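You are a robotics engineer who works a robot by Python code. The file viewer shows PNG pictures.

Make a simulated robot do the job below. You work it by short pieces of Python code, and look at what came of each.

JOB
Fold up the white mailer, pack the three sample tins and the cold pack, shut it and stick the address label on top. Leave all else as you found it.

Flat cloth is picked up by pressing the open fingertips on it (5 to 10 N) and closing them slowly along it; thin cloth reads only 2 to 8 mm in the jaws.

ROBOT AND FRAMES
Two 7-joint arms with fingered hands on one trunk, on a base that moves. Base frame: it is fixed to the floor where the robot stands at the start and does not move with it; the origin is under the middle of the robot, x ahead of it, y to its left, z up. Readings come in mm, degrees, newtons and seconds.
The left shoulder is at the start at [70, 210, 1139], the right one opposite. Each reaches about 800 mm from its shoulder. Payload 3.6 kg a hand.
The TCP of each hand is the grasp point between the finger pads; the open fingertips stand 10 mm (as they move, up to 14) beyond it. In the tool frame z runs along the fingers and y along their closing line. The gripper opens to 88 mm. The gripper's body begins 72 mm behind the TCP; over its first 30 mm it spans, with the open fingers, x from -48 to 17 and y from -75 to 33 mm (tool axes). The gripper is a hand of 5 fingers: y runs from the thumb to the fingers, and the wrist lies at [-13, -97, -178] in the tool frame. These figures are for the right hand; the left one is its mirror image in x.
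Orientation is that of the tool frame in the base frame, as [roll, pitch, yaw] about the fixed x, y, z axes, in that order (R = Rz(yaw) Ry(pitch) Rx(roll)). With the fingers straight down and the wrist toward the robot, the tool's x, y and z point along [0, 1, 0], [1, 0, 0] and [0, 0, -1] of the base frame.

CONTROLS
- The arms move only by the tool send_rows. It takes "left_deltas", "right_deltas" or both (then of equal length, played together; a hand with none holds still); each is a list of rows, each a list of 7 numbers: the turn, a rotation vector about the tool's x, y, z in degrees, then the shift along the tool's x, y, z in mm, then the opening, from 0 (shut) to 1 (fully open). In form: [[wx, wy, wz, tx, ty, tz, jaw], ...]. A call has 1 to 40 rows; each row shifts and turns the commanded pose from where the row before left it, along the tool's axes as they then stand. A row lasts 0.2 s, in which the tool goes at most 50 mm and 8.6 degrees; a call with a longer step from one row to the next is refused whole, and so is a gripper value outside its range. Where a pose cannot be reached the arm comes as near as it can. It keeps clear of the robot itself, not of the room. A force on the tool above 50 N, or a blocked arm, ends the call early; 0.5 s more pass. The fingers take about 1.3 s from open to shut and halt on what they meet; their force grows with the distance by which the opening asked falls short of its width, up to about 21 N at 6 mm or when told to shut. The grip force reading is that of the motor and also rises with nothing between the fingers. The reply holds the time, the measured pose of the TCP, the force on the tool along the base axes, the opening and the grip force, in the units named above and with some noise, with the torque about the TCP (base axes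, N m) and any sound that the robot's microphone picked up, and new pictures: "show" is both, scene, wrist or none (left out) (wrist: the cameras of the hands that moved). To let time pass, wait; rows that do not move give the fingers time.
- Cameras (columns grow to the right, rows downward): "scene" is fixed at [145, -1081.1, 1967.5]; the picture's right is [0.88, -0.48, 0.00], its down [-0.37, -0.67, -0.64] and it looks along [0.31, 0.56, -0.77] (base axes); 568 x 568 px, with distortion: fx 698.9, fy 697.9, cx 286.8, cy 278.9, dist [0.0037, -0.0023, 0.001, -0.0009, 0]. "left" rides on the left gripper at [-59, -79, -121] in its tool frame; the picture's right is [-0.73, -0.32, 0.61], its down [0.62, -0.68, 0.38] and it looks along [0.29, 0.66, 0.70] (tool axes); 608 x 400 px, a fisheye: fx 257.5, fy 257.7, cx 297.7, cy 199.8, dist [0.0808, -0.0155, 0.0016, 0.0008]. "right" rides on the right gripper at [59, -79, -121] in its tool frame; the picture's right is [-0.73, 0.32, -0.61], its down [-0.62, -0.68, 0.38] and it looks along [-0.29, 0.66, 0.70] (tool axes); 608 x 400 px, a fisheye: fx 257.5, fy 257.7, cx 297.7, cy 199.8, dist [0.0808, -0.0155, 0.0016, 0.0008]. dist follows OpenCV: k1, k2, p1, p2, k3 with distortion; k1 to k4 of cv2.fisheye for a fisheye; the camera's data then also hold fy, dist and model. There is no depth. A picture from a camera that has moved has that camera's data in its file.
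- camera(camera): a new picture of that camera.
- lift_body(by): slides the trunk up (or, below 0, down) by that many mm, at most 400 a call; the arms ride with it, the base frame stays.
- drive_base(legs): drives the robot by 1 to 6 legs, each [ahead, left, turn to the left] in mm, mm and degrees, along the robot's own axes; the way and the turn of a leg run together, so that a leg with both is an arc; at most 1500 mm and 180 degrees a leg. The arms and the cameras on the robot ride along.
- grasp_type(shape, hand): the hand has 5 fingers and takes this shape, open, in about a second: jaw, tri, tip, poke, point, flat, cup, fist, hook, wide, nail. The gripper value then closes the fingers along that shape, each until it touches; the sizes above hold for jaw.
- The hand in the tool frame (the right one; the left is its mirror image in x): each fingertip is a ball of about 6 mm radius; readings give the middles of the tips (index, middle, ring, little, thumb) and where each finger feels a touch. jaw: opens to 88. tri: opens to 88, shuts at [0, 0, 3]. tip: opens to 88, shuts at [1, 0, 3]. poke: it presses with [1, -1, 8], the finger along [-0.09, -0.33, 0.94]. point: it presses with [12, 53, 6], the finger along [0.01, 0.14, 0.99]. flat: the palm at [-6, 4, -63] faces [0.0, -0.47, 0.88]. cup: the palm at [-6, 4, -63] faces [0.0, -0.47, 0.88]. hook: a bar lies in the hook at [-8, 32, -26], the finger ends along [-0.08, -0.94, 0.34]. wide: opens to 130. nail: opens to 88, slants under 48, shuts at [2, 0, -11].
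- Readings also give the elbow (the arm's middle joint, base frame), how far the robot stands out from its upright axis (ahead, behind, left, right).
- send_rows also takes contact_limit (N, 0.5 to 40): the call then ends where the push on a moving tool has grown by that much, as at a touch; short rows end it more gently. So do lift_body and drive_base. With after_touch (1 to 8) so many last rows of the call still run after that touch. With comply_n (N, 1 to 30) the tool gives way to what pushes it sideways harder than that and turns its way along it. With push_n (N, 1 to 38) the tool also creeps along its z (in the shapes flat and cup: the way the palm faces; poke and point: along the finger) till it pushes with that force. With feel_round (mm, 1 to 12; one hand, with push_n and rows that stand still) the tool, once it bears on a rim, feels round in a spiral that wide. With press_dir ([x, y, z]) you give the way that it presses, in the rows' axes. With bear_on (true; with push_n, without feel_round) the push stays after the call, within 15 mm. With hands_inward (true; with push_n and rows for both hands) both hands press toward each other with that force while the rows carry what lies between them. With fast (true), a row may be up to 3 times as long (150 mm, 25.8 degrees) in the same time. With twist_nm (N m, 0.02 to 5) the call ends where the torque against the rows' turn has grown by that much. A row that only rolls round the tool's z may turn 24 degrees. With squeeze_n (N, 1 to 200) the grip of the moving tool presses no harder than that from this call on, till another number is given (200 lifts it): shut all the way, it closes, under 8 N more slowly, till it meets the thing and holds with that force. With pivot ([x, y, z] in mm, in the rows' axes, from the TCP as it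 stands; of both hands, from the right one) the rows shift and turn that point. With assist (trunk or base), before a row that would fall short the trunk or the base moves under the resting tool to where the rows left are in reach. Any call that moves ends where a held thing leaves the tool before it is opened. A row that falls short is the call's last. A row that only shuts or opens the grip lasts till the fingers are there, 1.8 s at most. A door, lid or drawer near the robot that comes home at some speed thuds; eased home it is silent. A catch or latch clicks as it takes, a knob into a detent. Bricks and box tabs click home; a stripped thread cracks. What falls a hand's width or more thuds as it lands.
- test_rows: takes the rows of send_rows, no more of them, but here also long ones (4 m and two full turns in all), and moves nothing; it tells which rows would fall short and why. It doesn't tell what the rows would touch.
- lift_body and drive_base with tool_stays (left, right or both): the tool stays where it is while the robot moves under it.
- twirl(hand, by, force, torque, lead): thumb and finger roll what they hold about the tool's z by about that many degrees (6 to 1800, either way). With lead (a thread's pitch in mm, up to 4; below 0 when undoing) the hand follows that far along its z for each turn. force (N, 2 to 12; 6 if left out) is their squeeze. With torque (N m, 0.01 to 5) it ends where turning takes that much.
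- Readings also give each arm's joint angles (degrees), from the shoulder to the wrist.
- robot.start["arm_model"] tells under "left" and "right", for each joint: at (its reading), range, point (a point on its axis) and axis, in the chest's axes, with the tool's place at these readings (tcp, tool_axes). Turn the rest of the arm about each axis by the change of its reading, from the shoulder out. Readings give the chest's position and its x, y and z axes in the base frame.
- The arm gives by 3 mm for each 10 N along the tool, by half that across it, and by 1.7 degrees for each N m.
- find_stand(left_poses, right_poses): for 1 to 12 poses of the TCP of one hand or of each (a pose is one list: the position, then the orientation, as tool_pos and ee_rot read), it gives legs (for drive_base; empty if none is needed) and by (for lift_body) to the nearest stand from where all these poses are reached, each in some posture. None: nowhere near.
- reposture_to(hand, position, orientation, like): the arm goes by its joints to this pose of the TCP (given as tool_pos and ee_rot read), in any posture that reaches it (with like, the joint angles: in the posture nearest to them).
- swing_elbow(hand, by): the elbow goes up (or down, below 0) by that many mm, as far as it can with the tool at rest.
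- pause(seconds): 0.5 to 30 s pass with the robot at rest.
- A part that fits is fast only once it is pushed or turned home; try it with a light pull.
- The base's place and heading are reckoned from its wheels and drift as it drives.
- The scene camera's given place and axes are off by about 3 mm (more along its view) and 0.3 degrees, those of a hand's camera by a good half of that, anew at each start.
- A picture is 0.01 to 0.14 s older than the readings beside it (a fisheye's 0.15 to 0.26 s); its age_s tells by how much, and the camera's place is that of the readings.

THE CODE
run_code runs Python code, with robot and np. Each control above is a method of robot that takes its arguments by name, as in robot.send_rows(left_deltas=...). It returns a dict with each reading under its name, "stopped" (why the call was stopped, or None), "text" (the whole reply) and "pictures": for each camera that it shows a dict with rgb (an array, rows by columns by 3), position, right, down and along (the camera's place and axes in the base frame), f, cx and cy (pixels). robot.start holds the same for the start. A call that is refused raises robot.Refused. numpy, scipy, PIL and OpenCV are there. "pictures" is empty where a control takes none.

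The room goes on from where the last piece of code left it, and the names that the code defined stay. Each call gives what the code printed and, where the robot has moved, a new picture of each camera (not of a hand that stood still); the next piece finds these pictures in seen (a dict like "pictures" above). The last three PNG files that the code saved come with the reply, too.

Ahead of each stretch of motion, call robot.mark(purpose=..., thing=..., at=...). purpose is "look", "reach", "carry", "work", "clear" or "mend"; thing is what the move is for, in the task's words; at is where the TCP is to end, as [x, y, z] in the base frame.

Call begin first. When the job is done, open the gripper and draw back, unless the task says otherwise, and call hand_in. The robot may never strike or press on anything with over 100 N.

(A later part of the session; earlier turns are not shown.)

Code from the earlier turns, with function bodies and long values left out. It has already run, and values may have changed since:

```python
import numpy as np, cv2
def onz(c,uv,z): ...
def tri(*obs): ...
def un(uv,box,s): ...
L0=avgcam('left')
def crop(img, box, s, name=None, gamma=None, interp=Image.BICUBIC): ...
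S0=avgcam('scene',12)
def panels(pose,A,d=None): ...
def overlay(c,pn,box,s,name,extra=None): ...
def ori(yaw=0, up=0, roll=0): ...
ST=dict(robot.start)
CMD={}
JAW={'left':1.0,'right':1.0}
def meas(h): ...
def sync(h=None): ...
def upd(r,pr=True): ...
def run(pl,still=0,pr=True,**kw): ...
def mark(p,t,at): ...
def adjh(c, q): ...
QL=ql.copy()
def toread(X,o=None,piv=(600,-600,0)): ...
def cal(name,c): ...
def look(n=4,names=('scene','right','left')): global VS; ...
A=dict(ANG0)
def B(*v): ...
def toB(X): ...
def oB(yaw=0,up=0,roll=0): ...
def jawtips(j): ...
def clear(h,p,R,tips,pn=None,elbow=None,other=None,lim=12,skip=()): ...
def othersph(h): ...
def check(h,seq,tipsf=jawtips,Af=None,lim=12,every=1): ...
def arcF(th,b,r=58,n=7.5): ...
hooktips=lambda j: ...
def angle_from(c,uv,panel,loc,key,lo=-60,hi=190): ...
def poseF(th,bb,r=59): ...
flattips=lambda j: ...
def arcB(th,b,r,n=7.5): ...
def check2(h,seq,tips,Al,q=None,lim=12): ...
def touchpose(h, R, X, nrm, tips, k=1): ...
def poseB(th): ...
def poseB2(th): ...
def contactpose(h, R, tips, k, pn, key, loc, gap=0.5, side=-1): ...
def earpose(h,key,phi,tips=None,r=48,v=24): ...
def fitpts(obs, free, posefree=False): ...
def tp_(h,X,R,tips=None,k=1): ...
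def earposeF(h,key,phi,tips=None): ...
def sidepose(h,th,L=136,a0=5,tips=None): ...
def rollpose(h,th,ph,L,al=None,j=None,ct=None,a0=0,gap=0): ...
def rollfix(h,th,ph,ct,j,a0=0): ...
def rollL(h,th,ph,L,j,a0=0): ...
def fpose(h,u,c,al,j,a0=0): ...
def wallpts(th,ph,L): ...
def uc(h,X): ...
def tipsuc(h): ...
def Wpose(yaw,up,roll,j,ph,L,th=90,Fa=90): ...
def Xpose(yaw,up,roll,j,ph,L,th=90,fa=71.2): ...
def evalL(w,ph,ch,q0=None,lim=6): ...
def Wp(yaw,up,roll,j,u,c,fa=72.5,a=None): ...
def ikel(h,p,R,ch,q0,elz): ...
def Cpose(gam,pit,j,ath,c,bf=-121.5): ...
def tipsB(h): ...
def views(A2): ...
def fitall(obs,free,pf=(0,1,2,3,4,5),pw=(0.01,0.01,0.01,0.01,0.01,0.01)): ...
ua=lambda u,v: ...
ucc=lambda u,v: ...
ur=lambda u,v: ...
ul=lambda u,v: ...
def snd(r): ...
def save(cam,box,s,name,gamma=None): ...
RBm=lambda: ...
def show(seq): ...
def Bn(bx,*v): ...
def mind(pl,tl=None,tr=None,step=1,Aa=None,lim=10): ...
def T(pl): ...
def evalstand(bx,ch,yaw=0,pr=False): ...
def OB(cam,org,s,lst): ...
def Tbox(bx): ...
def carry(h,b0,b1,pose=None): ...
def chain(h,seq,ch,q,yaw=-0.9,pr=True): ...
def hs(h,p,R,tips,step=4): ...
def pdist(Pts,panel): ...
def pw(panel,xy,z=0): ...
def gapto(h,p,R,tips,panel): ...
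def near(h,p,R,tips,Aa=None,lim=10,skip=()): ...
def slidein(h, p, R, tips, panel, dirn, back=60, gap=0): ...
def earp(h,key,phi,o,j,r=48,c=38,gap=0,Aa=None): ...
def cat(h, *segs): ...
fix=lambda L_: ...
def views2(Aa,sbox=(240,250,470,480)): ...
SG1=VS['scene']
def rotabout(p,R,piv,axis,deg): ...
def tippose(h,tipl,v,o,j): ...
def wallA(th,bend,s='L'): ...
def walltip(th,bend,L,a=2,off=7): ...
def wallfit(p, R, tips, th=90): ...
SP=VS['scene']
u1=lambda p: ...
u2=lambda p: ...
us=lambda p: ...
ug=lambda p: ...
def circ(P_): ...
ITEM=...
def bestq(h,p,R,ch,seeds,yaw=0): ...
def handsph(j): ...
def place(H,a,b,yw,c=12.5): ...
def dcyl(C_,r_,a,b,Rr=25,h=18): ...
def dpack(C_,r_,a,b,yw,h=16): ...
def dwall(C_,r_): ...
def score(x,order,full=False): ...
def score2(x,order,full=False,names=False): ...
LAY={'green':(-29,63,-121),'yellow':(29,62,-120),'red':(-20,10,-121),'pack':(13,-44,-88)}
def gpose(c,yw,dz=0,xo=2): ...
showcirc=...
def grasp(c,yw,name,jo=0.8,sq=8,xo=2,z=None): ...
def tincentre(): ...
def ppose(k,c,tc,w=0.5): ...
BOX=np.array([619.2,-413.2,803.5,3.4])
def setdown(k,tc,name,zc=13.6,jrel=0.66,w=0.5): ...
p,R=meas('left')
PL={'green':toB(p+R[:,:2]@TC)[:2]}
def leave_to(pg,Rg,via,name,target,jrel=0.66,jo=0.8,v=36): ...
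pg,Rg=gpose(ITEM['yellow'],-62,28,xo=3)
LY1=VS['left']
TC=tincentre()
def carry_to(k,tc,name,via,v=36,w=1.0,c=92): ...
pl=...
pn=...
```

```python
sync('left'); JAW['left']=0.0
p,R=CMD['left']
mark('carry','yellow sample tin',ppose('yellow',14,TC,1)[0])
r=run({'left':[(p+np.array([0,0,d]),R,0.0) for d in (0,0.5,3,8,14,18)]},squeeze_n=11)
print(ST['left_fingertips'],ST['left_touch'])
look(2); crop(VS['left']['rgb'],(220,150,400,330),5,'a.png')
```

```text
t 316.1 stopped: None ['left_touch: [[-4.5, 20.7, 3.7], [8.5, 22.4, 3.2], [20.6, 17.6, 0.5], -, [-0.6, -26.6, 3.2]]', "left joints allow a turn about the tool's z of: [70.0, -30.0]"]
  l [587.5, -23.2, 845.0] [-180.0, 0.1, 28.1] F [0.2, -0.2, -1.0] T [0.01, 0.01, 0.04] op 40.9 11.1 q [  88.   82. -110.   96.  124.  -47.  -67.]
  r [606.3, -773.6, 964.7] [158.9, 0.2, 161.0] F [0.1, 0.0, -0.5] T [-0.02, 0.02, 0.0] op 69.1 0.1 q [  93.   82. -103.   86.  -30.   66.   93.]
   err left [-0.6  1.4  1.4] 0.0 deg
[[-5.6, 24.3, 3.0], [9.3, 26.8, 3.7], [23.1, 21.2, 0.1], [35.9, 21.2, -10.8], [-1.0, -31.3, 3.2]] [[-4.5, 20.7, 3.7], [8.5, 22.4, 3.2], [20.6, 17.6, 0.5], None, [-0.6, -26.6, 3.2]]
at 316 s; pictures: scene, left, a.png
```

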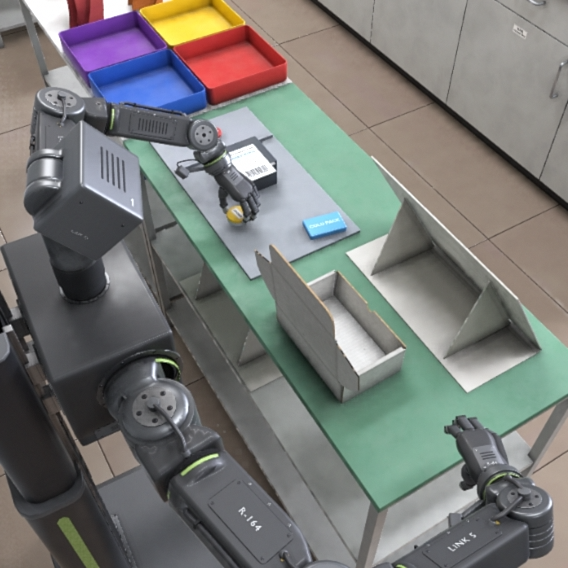

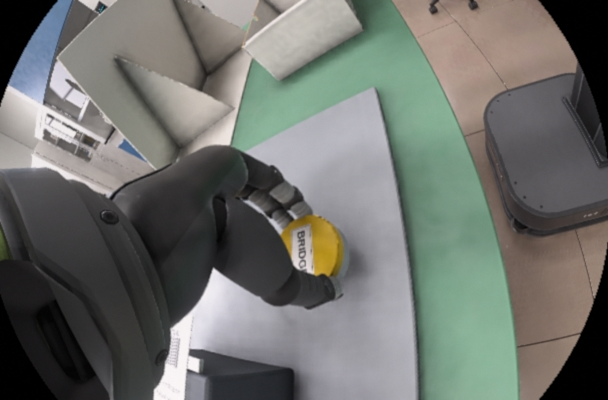

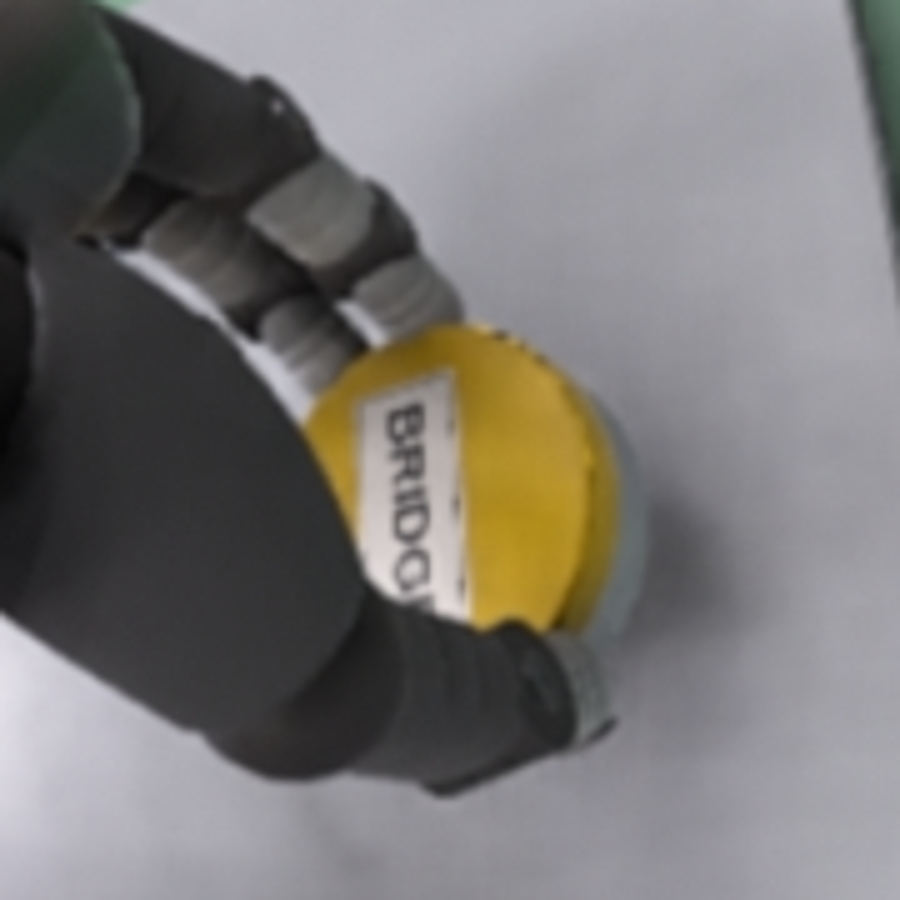

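```python
TC=tincentre(); print(TC)
def carry2(k,tc,via,v=36,w=1.0,c=95):
    sync('left'); JAW['left']=0.0
    pe,Re=ppose(k,c,tc,w)
    pl=cat('left',(via+[(pe,Re,0.0)],v,6.5))
    for e in pl['left']:
        o=near('left',e[0],e[1],jawtips(0.56),lim=10)
        if o: print(np.round(toB(e[0])),o)
    return pl
pl=carry2('yellow',TC,[(np.array([592,-45,880.]),ori(-66,0,0),0.0),(np.array([603,-115,907.]),ori(-80,0,0),0.0),(B(10,205,112),oB(-99,0,0),0.0),(B(21,110,109),oB(-116,0,0),0.0)])
if T(pl):
    r=run(pl,still=2)
    look(2)
    pn=panels(BOX,A); overlay(VS['left'],pn,(0,0,608,400),2,'a.png')
    showcirc(VS['left'],[B(*PL['green'],18)],'b.png')
```

```text
[ 5.3 -2.1]
test 12 rows: every row is in reach
left fingertips at the last pose, as now bent (base frame): [[625.0, -368.0, 895.0], [637.0, -378.0, 895.0], [652.0, -379.0, 898.0], [664.0, -385.0, 908.0], [655.0, -322.0, 895.0]]
t 319.8 stopped: None ['left_mean force: [-0.04, -0.11, -0.68]', 'left_touch: [[-3.9, 20.6, 3.6], [8.6, 23.1, 3.0], [21.2, 17.9, 3.4], -, [-0.1, -26.3, 2.3]]', 'right_mean force: [0.03, 0.05, 0.21]', "left joints allow a turn about the tool's z of: [30.0, -50.0]"]
  l [641.3, -349.9, 899.3] [179.8, -0.4, -27.5] F [-0.2, -0.2, -0.4] T [0.04, 0.0, 0.0] op 40.8 11.3 q [  89.   30. -100.   81.  127.  -67.  -77.]
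  r [606.4, -774.5, 962.7] [158.9, 0.1, 161.0] F [0.3, 0.0, 0.7] T [0.01, -0.01, 0.01] op 69.1 0.2 q [  94.   83. -102.   86.  -30.   67.   94.]
   err left [1.4 0.1 0.8] 0.5 deg
at 320 s; pictures: scene, left, a.png, b.png
```

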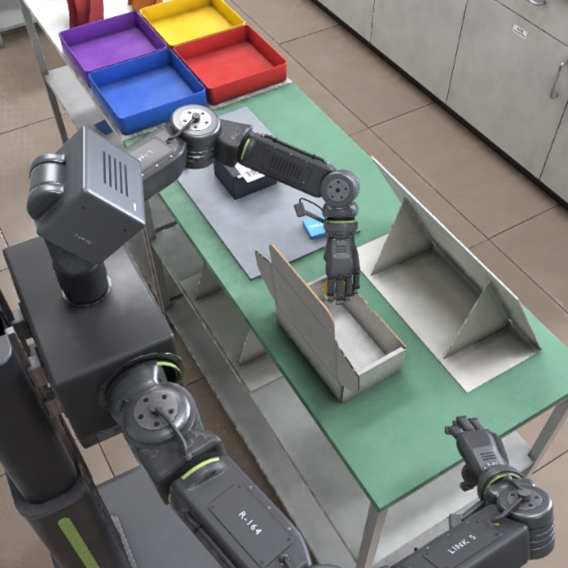

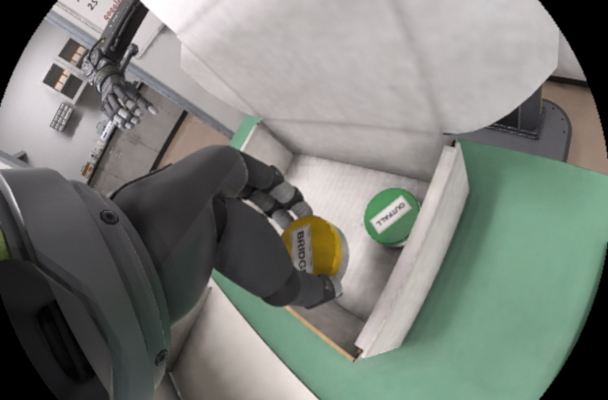

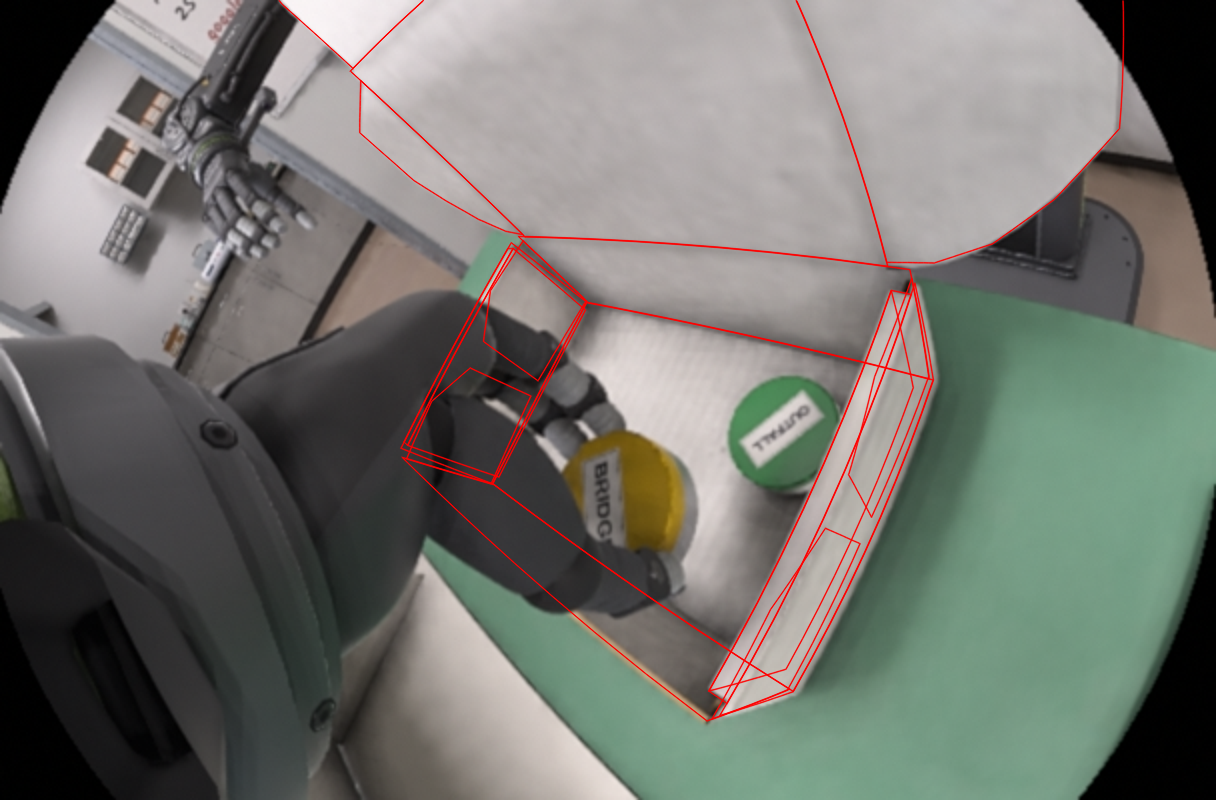

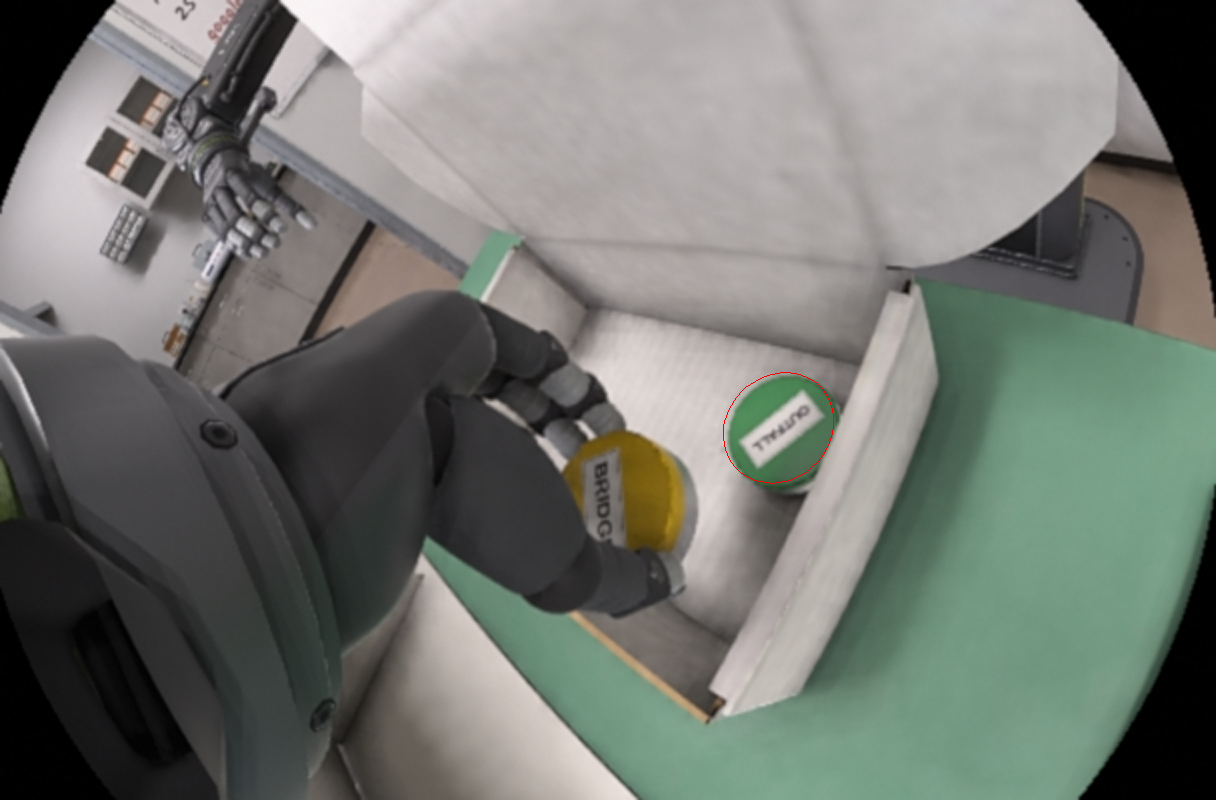

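```python
PL['green']=np.array([-24.3,63.7]); LAY['yellow']=(29.5,62,-121)
r=setdown('yellow',TC,'yellow sample tin',zc=16.6,w=1.0,jrel=0.66)
p,R=meas('left'); PL['yellow']=toB(p+R[:,:2]@TC)[:2]; print(PL)
# red tin from the earlier scene pictures
for nm,c in (('SG1',SG1),('S0',cal(S0,'scene') if False else None)):
    if c is not None: crop(c['rgb'],(140,100,300,215),7,'a.png')
look(4); crop(VS['scene']['rgb'],(140,100,300,215),7,'b.png')
```

```text
['base-t4 6', 'iL-th 6']
t 321.6 stopped: None ['left_touch: [[-4.0, 22.2, 3.3], [8.5, 23.1, 3.6], [20.6, 17.3, 0.8], -, [0.4, -27.5, 1.5]]', "left joints allow a turn about the tool's z of: [40.0, -40.0]"]
  l [640.9, -346.8, 818.5] [-180.0, 0.2, -27.5] F [-0.5, 0.8, 1.7] T [-0.05, -0.02, -0.02] op 41.4 10.4 q [  80.   28. -101.   76.  124.  -63.  -83.]
  r [606.2, -774.5, 962.8] [158.8, 0.2, 161.0] F [0.6, 0.5, -0.7] T [-0.01, -0.02, 0.01] op 69.1 0.0 q [  93.   82. -102.   86.  -30.   67.   94.]
   err left [ 1.6  2.2 -1.6] 0.2 deg
t 322.8 stopped: None ['left_mean force: [-0.23, 0.15, 1.04]', 'right_mean force: [-0.04, 0.01, 0.08]', "left joints allow a turn about the tool's z of: [40.0, -40.0]"]
  l [642.2, -348.0, 818.9] [-180.0, 0.3, -27.5] F [-0.4, 0.3, 0.1] T [0.04, 0.01, 0.0] op 58.5 0.1 q [  80.   28. -101.   75.  124.  -63.  -83.]
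  r [606.4, -774.6, 962.7] [158.8, 0.2, 161.0] F [0.0, -0.4, 0.4] T [0.01, 0.0, -0.02] op 69.1 0.1 q [  93.   83. -102.   86.  -30.   67.   94.]
   err left [ 2.9  1.  -1.2] 0.3 deg
[]
None
{'green': array([-24.3,  63.7]), 'yellow': array([32.5, 62.9])}
at 323 s; pictures: scene, left, a.png, b.png
```

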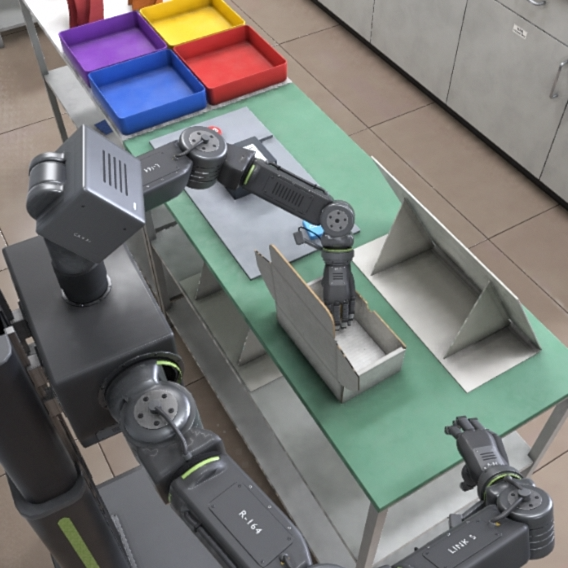

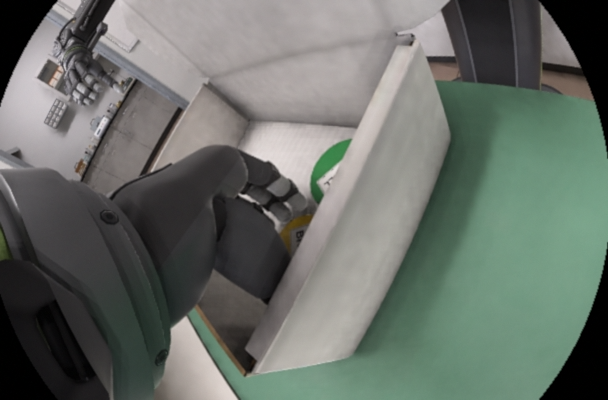

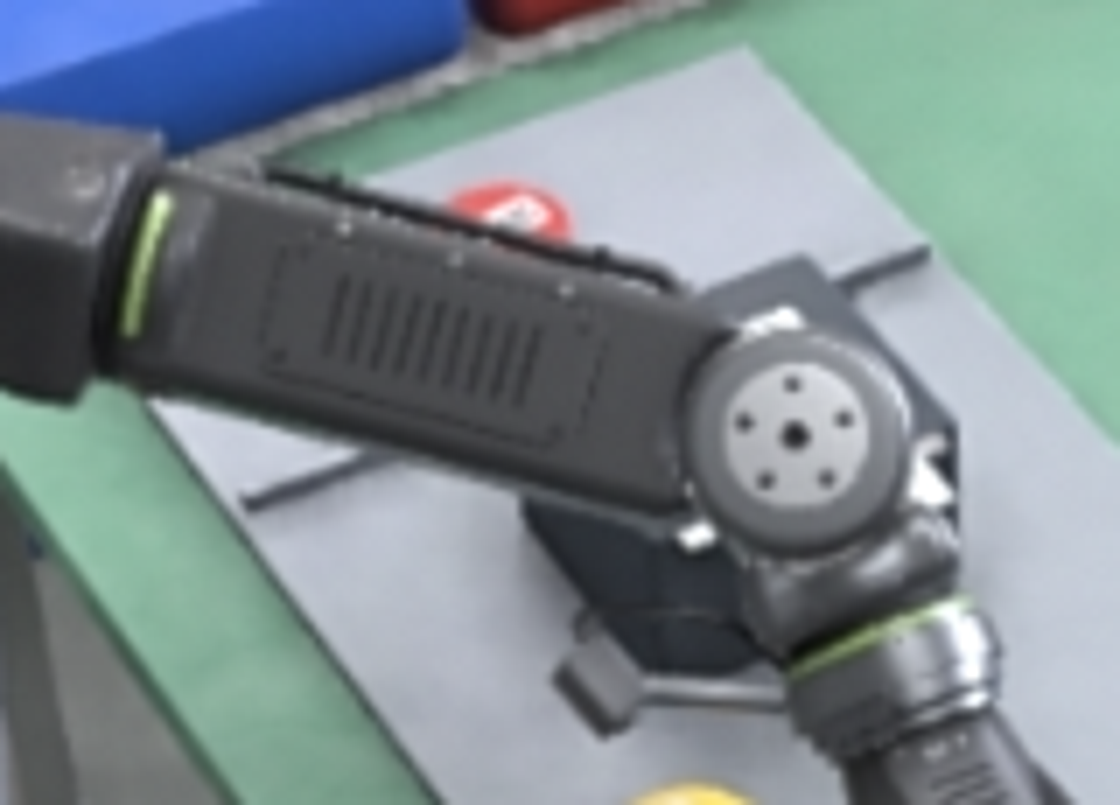

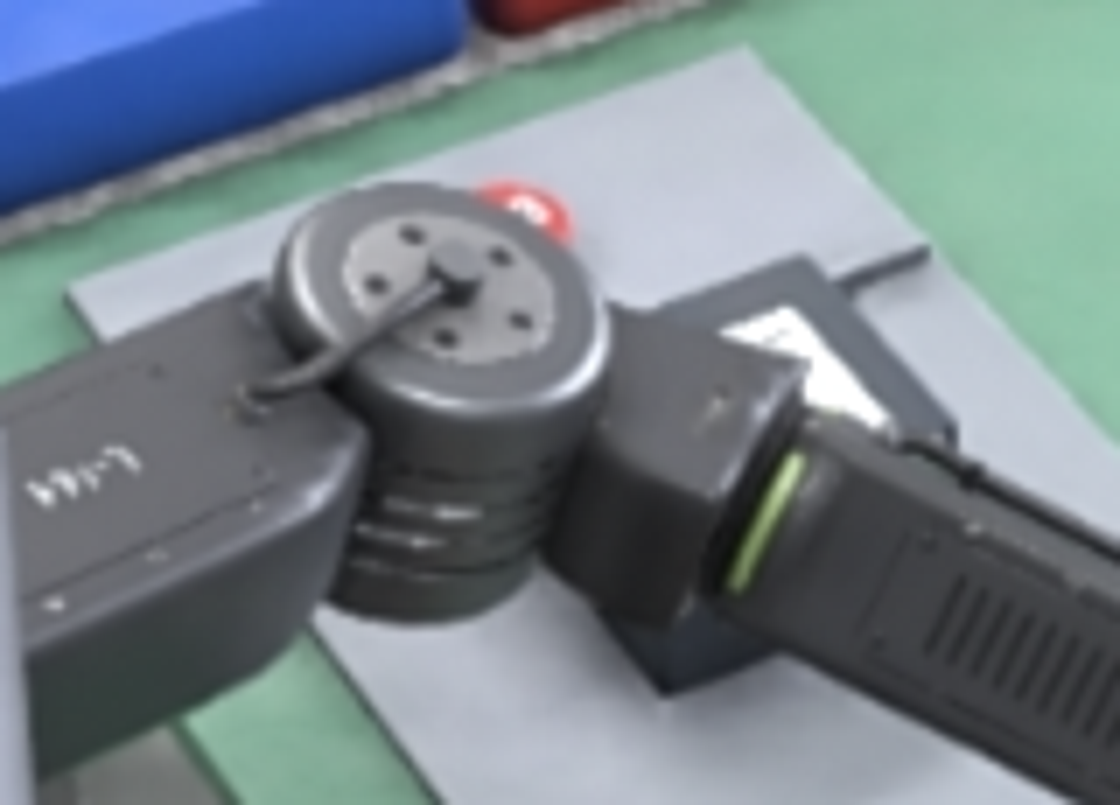

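```python
crop(S0['rgb'],(140,100,300,215),8,'a.png')
crop(LY1['rgb'],(140,305,320,400),7,'b.png')
crop(L0['rgb'],(0,0,608,400),2,'c.png')
```

```text
at 323 s; pictures: a.png, b.png, c.png
```

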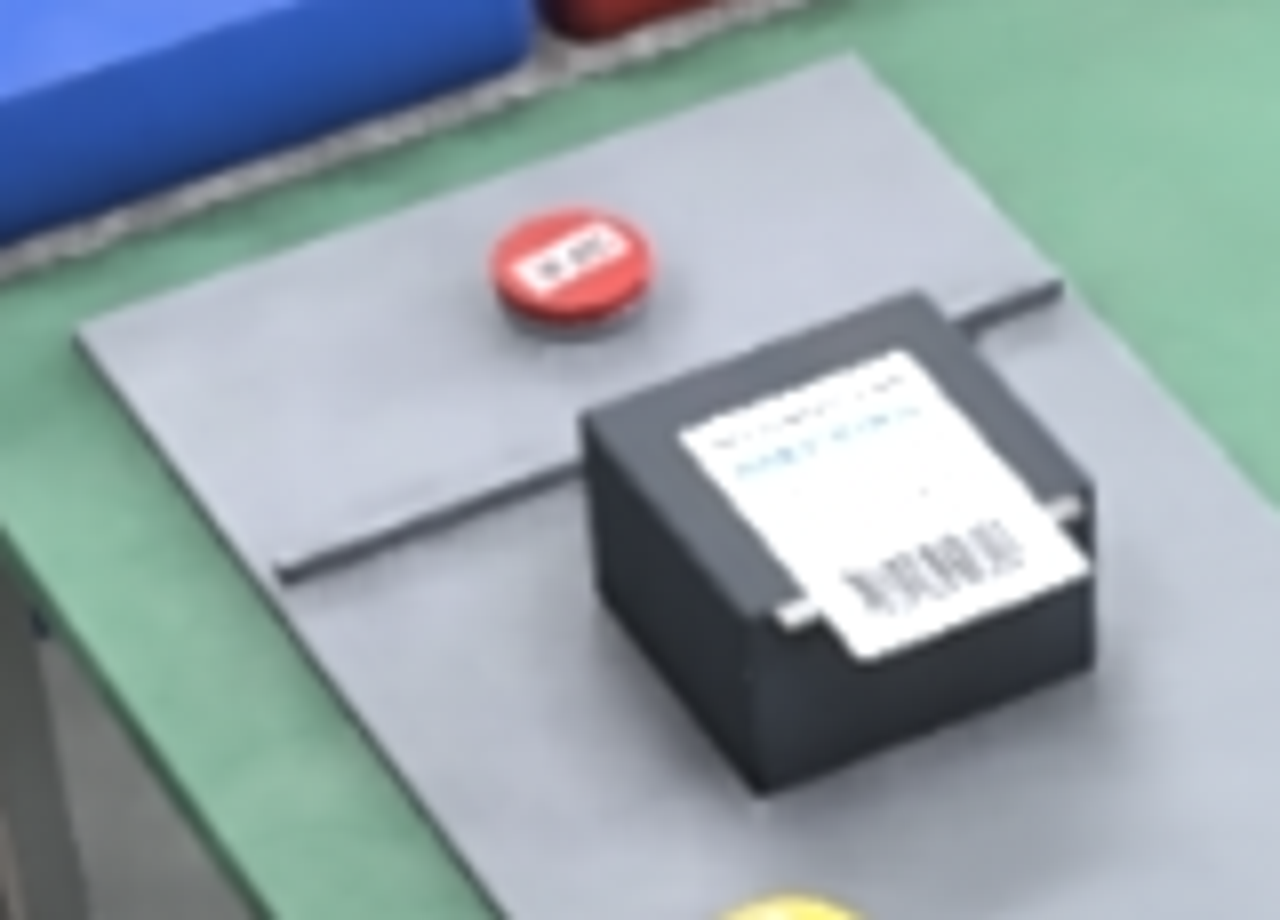

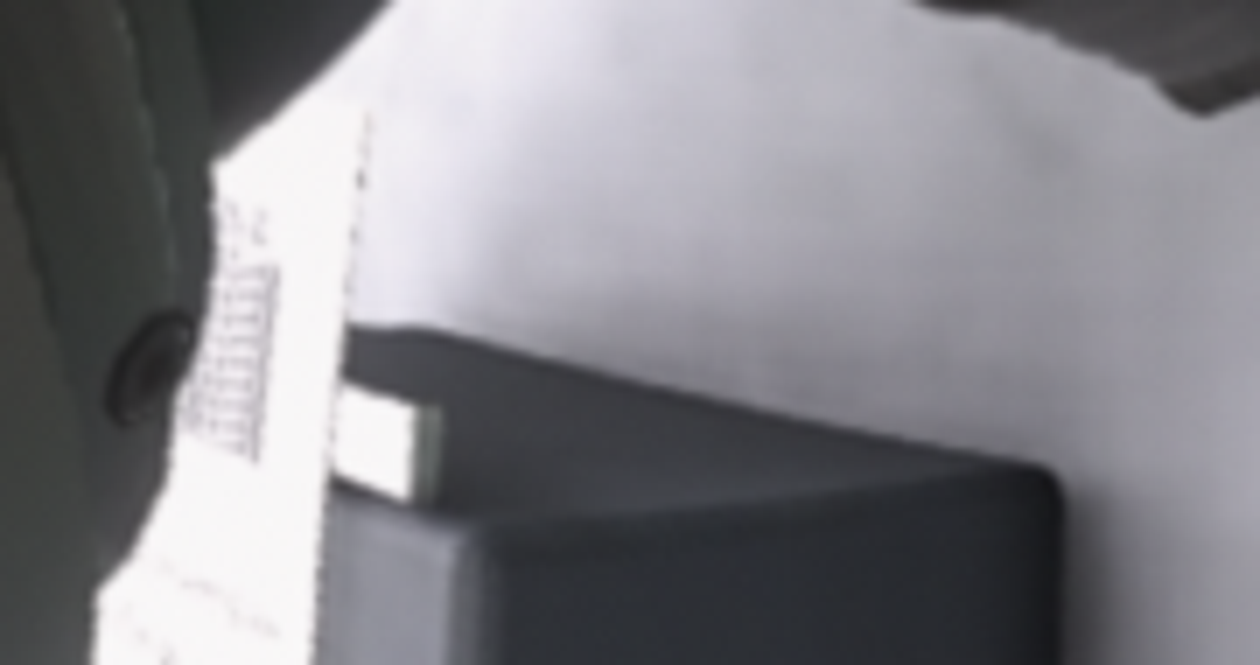

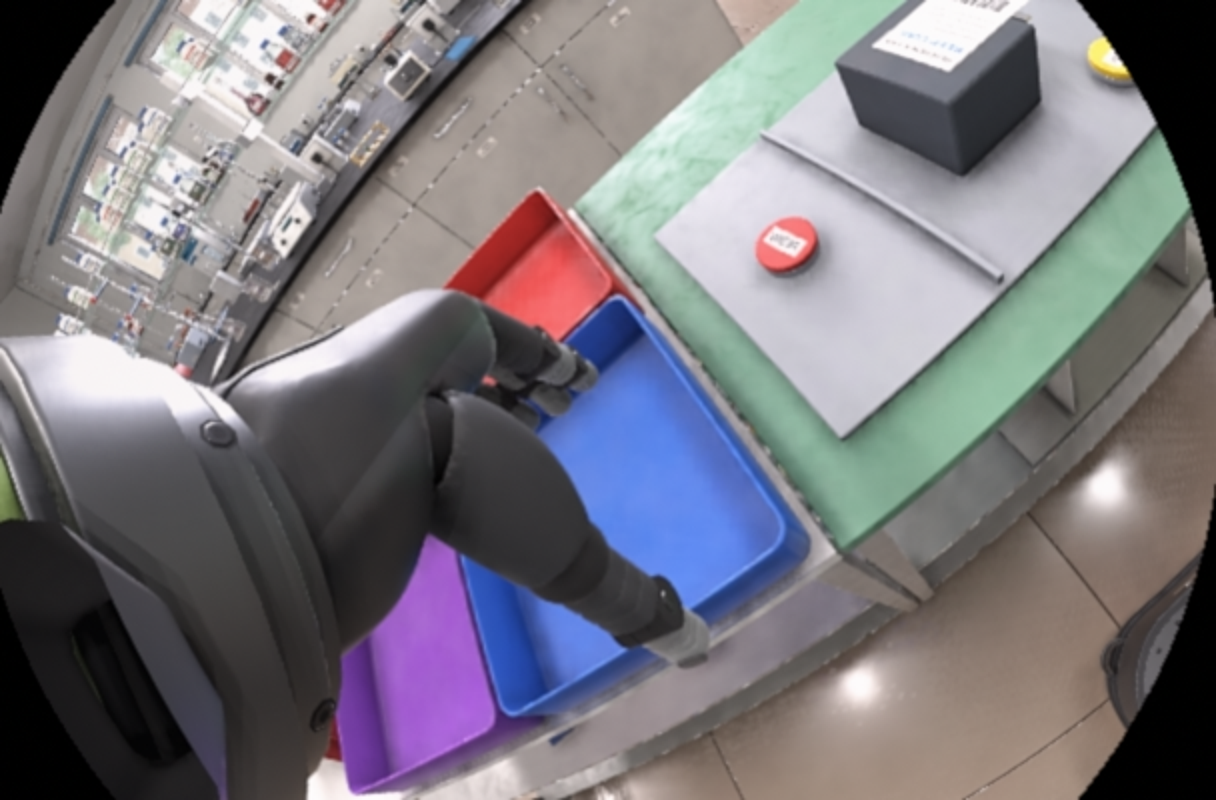

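```python
u0=lambda p:un(p,(140,100),8); ul=lambda p:un(p,(0,0),2); uy=lambda p:un(p,(140,305),7)
print('red scene',circ([np.ravel(onz(SP,u0(p),826)) for p in [(492,270),(572,207),(655,260),(575,312),(520,224),(630,220)]]))
L0c=adjh(L0,QL)
print('red L0',toread(np.ravel(onz(L0c,ul((785,242)),826))))
S0c=dict(SP); 
def shiftcam(c,d): c=dict(c); c['position']=np.array(c['position'])+d; return c
L0r=shiftcam(L0c,toread(np.array([670,100,850.]))-np.array([670,100,850.]))
for nm,s_,l_ in [('label far-left',(680,432),(950,71)),('label far-right',(900,350),(875,46)),('disp top nl',(583,416),(948,103)),('disp top fl',(916,290),(835,62)),('disp bottom nl',(598,590),(962,175))]:
    print(nm,tri((SP,u0(s_)),(L0r,ul(l_))))
print('disp top near-right',tri((SP,u0((752,615))),(LY1,uy((470,535)))))
print('disp bot near-right',tri((SP,u0((762,797))),(LY1,uy((1055,478)))))
print('bar end',tri((SP,u0((785,622))),(LY1,uy((420,410)))))
print('label corner',tri((SP,u0((862,661))),(LY1,uy((368,115)))))
for z in (875,880,885):
    print(z,[np.round(np.ravel(onz(SP,u0(p),z))[:2]) for p in [(680,432),(900,350),(1092,569),(862,661),(785,622),(1078,508),(752,615),(1094,487)]])
```

```text
red scene (array([672.6, 293.5]), np.float64(53.1))
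red L0 [672.8 297.9 826. ]
label far-left (array([639.3, 134.2, 884.2]), [0.2, 0.2])
label far-right (array([713.4, 136.2, 884.5]), [0.1, 0.1])
disp top nl (array([619.9, 159.7, 880.7]), [1.3, 1.3])
disp top fl (array([733.3, 164. , 881.2]), [1.0, 1.0])
disp bottom nl (array([618.7, 159.9, 812.2]), [1.1, 1.1])
disp top near-right (array([624. ,  54.9, 879.7]), [0.4, 0.4])
disp bot near-right (array([622.8,  55.7, 808. ]), [0.2, 0.2])
bar end (array([630.3,  46.1, 881.2]), [0.4, 0.4])
label corner (array([643.3,  22.5, 880.5]), [0.6, 0.6])
875 [array([643., 144.]), array([718., 147.]), array([722.,  30.]), array([645.,  27.]), array([633.,  53.]), array([731.,  56.]), array([626.,  60.]), array([740.,  62.])]
880 [array([641., 139.]), array([716., 141.]), array([719.,  25.]), array([643.,  22.]), array([631.,  48.]), array([729.,  51.]), array([624.,  55.]), array([737.,  57.])]
885 [array([639., 133.]), array([713., 136.]), array([717.,  20.]), array([641.,  17.]), array([629.,  43.]), array([726.,  46.]), array([622.,  50.]), array([734.,  52.])]
at 323 s; pictures: none, as the robot has not moved
```

```python
ITEM['red']=np.array([672.7,297.5,826])
sync('left'); JAW['left']=0.66
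p,R=CMD['left']
wp=[(p+np.array([-1,-1,35]),R,0.66),(p+np.array([-2,-1,72]),R,0.66),(B(20,120,112),oB(-112,0,0),0.72),(np.array([625,-170,935.]),ori(-85,0,0),0.8),(np.array([620,-10,945.]),ori(-52,0,0),0.8),(np.array([622,95,945.]),ori(-32,0,0),0.8)]
pl=cat('left',(wp,40,7))
for e in pl['left']:
    o=near('left',e[0],e[1],jawtips(e[2]),lim=6)
    if o: print(np.round(toB(e[0])),o)
if T(pl):
    mark('reach','red sample tin',gpose(ITEM['red'],-15)[0])
    r=run(pl)
    look(3); LD1=VS['left']; SD1=VS['scene']; RD1=VS['right']
    r=robot.drive_base(legs=[[32,112,0.3]]); upd(r); sync()
    print(r['robot x, y, heading'],r['chest position'])
    look(3)
    crop(LD1['rgb'],(0,0,608,400),2,'a.png')
    showcirc(VS['left'],[ITEM['red']],'b.png')
```

```text
[26. 63. 29.] ['iL-th 6']
test 17 rows: every row is in reach
left fingertips at the last pose, as now bent (base frame): [[647.0, 72.0, 941.0], [655.0, 83.0, 942.0], [662.0, 95.0, 945.0], [669.0, 106.0, 955.0], [589.0, 114.0, 943.0]]
t 327.5 stopped: None ["left joints allow a turn about the tool's z of: [40.0, -90.0]"]
  l [620.8, 94.1, 946.1] [179.8, -0.4, 57.8] F [-1.3, -0.9, -0.2] T [0.03, 0.01, 0.0] op 70.6 0.0 q [ 94.  89. -97.  86. 114. -57. -42.]
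  r [605.7, -773.0, 963.3] [158.9, 0.2, 161.0] F [-0.1, -0.1, 0.2] T [-0.04, -0.07, -0.03] op 69.1 0.2 q [  93.   82. -102.   86.  -30.   67.   94.]
   err left [-1.2 -0.9  1.1] 0.5 deg
t 329.2 stopped: None []
  l [653.3, 202.8, 944.7] [179.8, -0.1, 57.8] F [0.5, -0.1, -0.2] T [-0.02, 0.0, -0.01] op 70.6 0.1 q [ 94.  88. -97.  86. 114. -57. -42.]
  r [640.3, -666.6, 965.0] [159.1, 0.1, 161.1] F [0.5, 0.9, 0.4] T [0.02, 0.01, -0.03] op 69.1 0.1 q [  93.   82. -102.   86.  -30.   67.   94.]
[173.2, -293.2, -0.7] [175.9, -289.9, 1139.6]
at 329 s; pictures: scene, right, left, a.png, b.png
```

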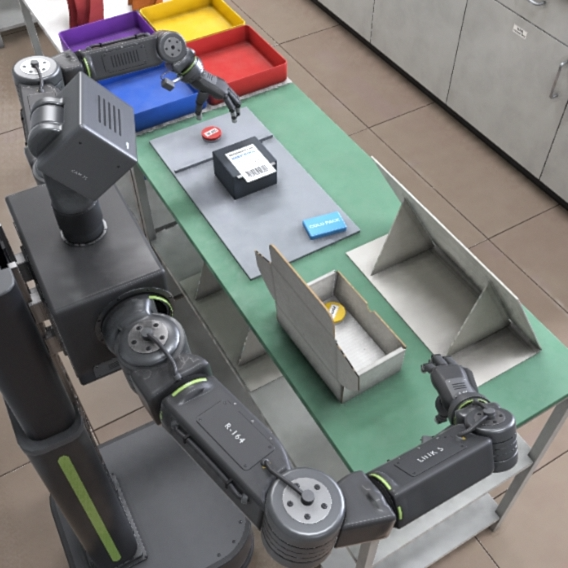

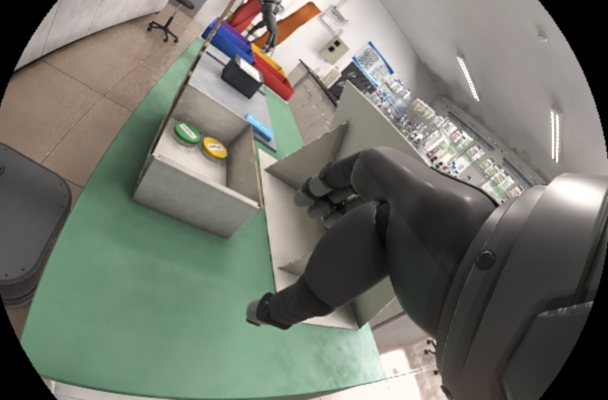

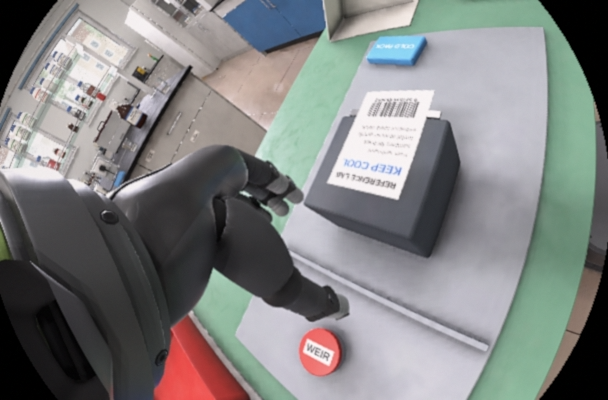

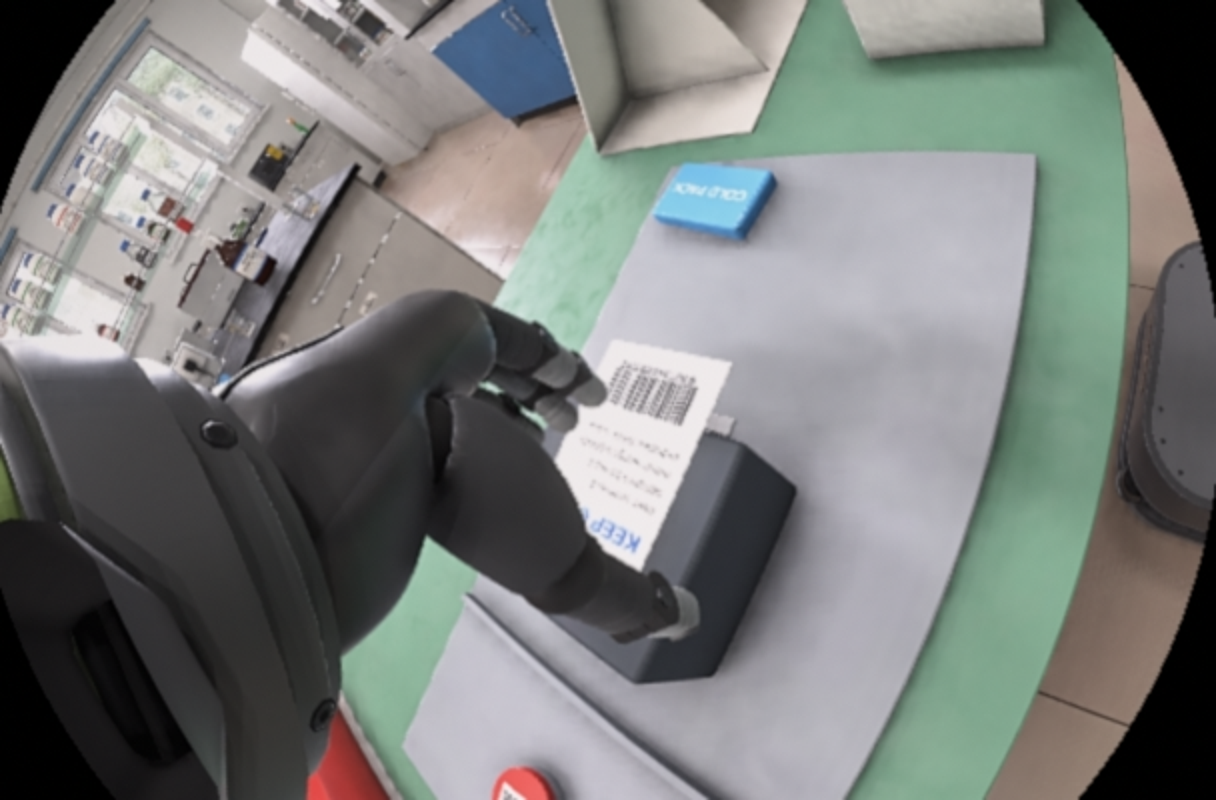

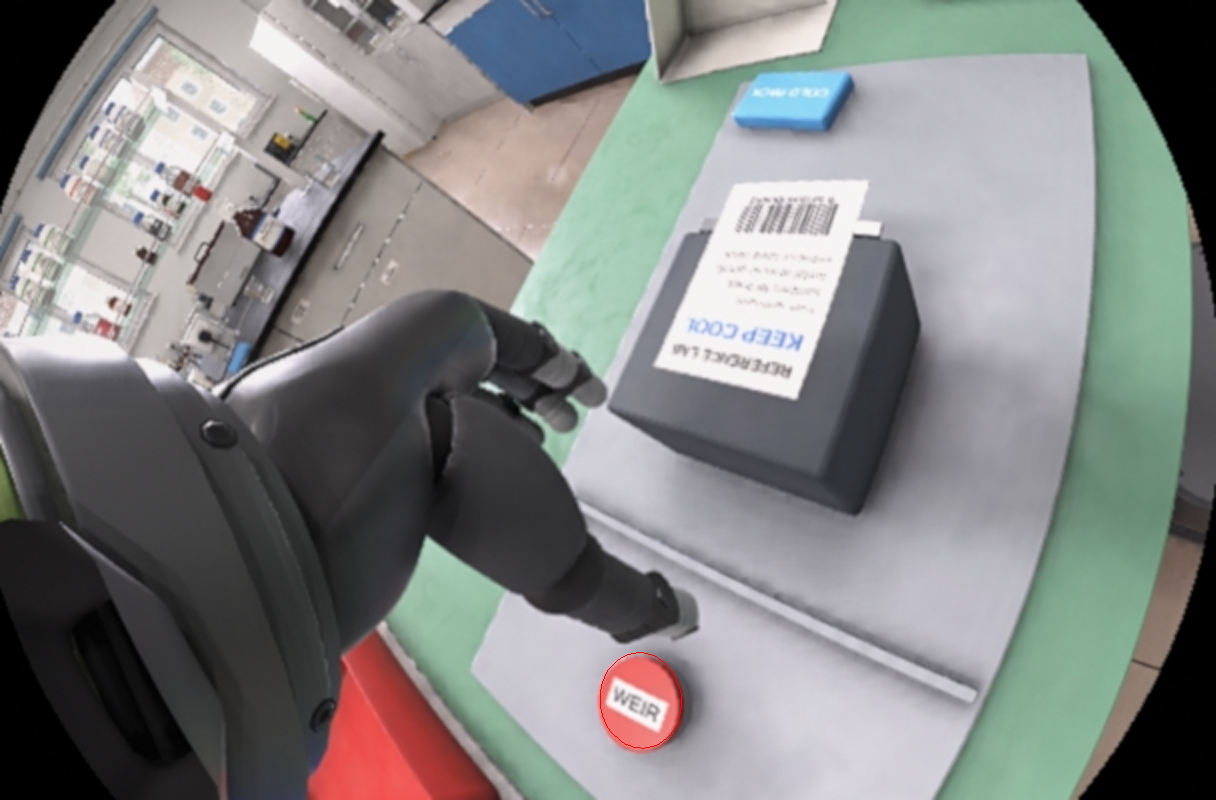

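```python
look(4)
showcirc(VS['left'],[ITEM['red']],'c.png')
overlay(VS['scene'],panels(BOX,A),(60,100,480,480),3,'a.png')
overlay(VS['right'],panels(BOX,A),(0,0,608,400),2,'b.png')
```

```text
at 329 s; pictures: c.png, a.png, b.png
```

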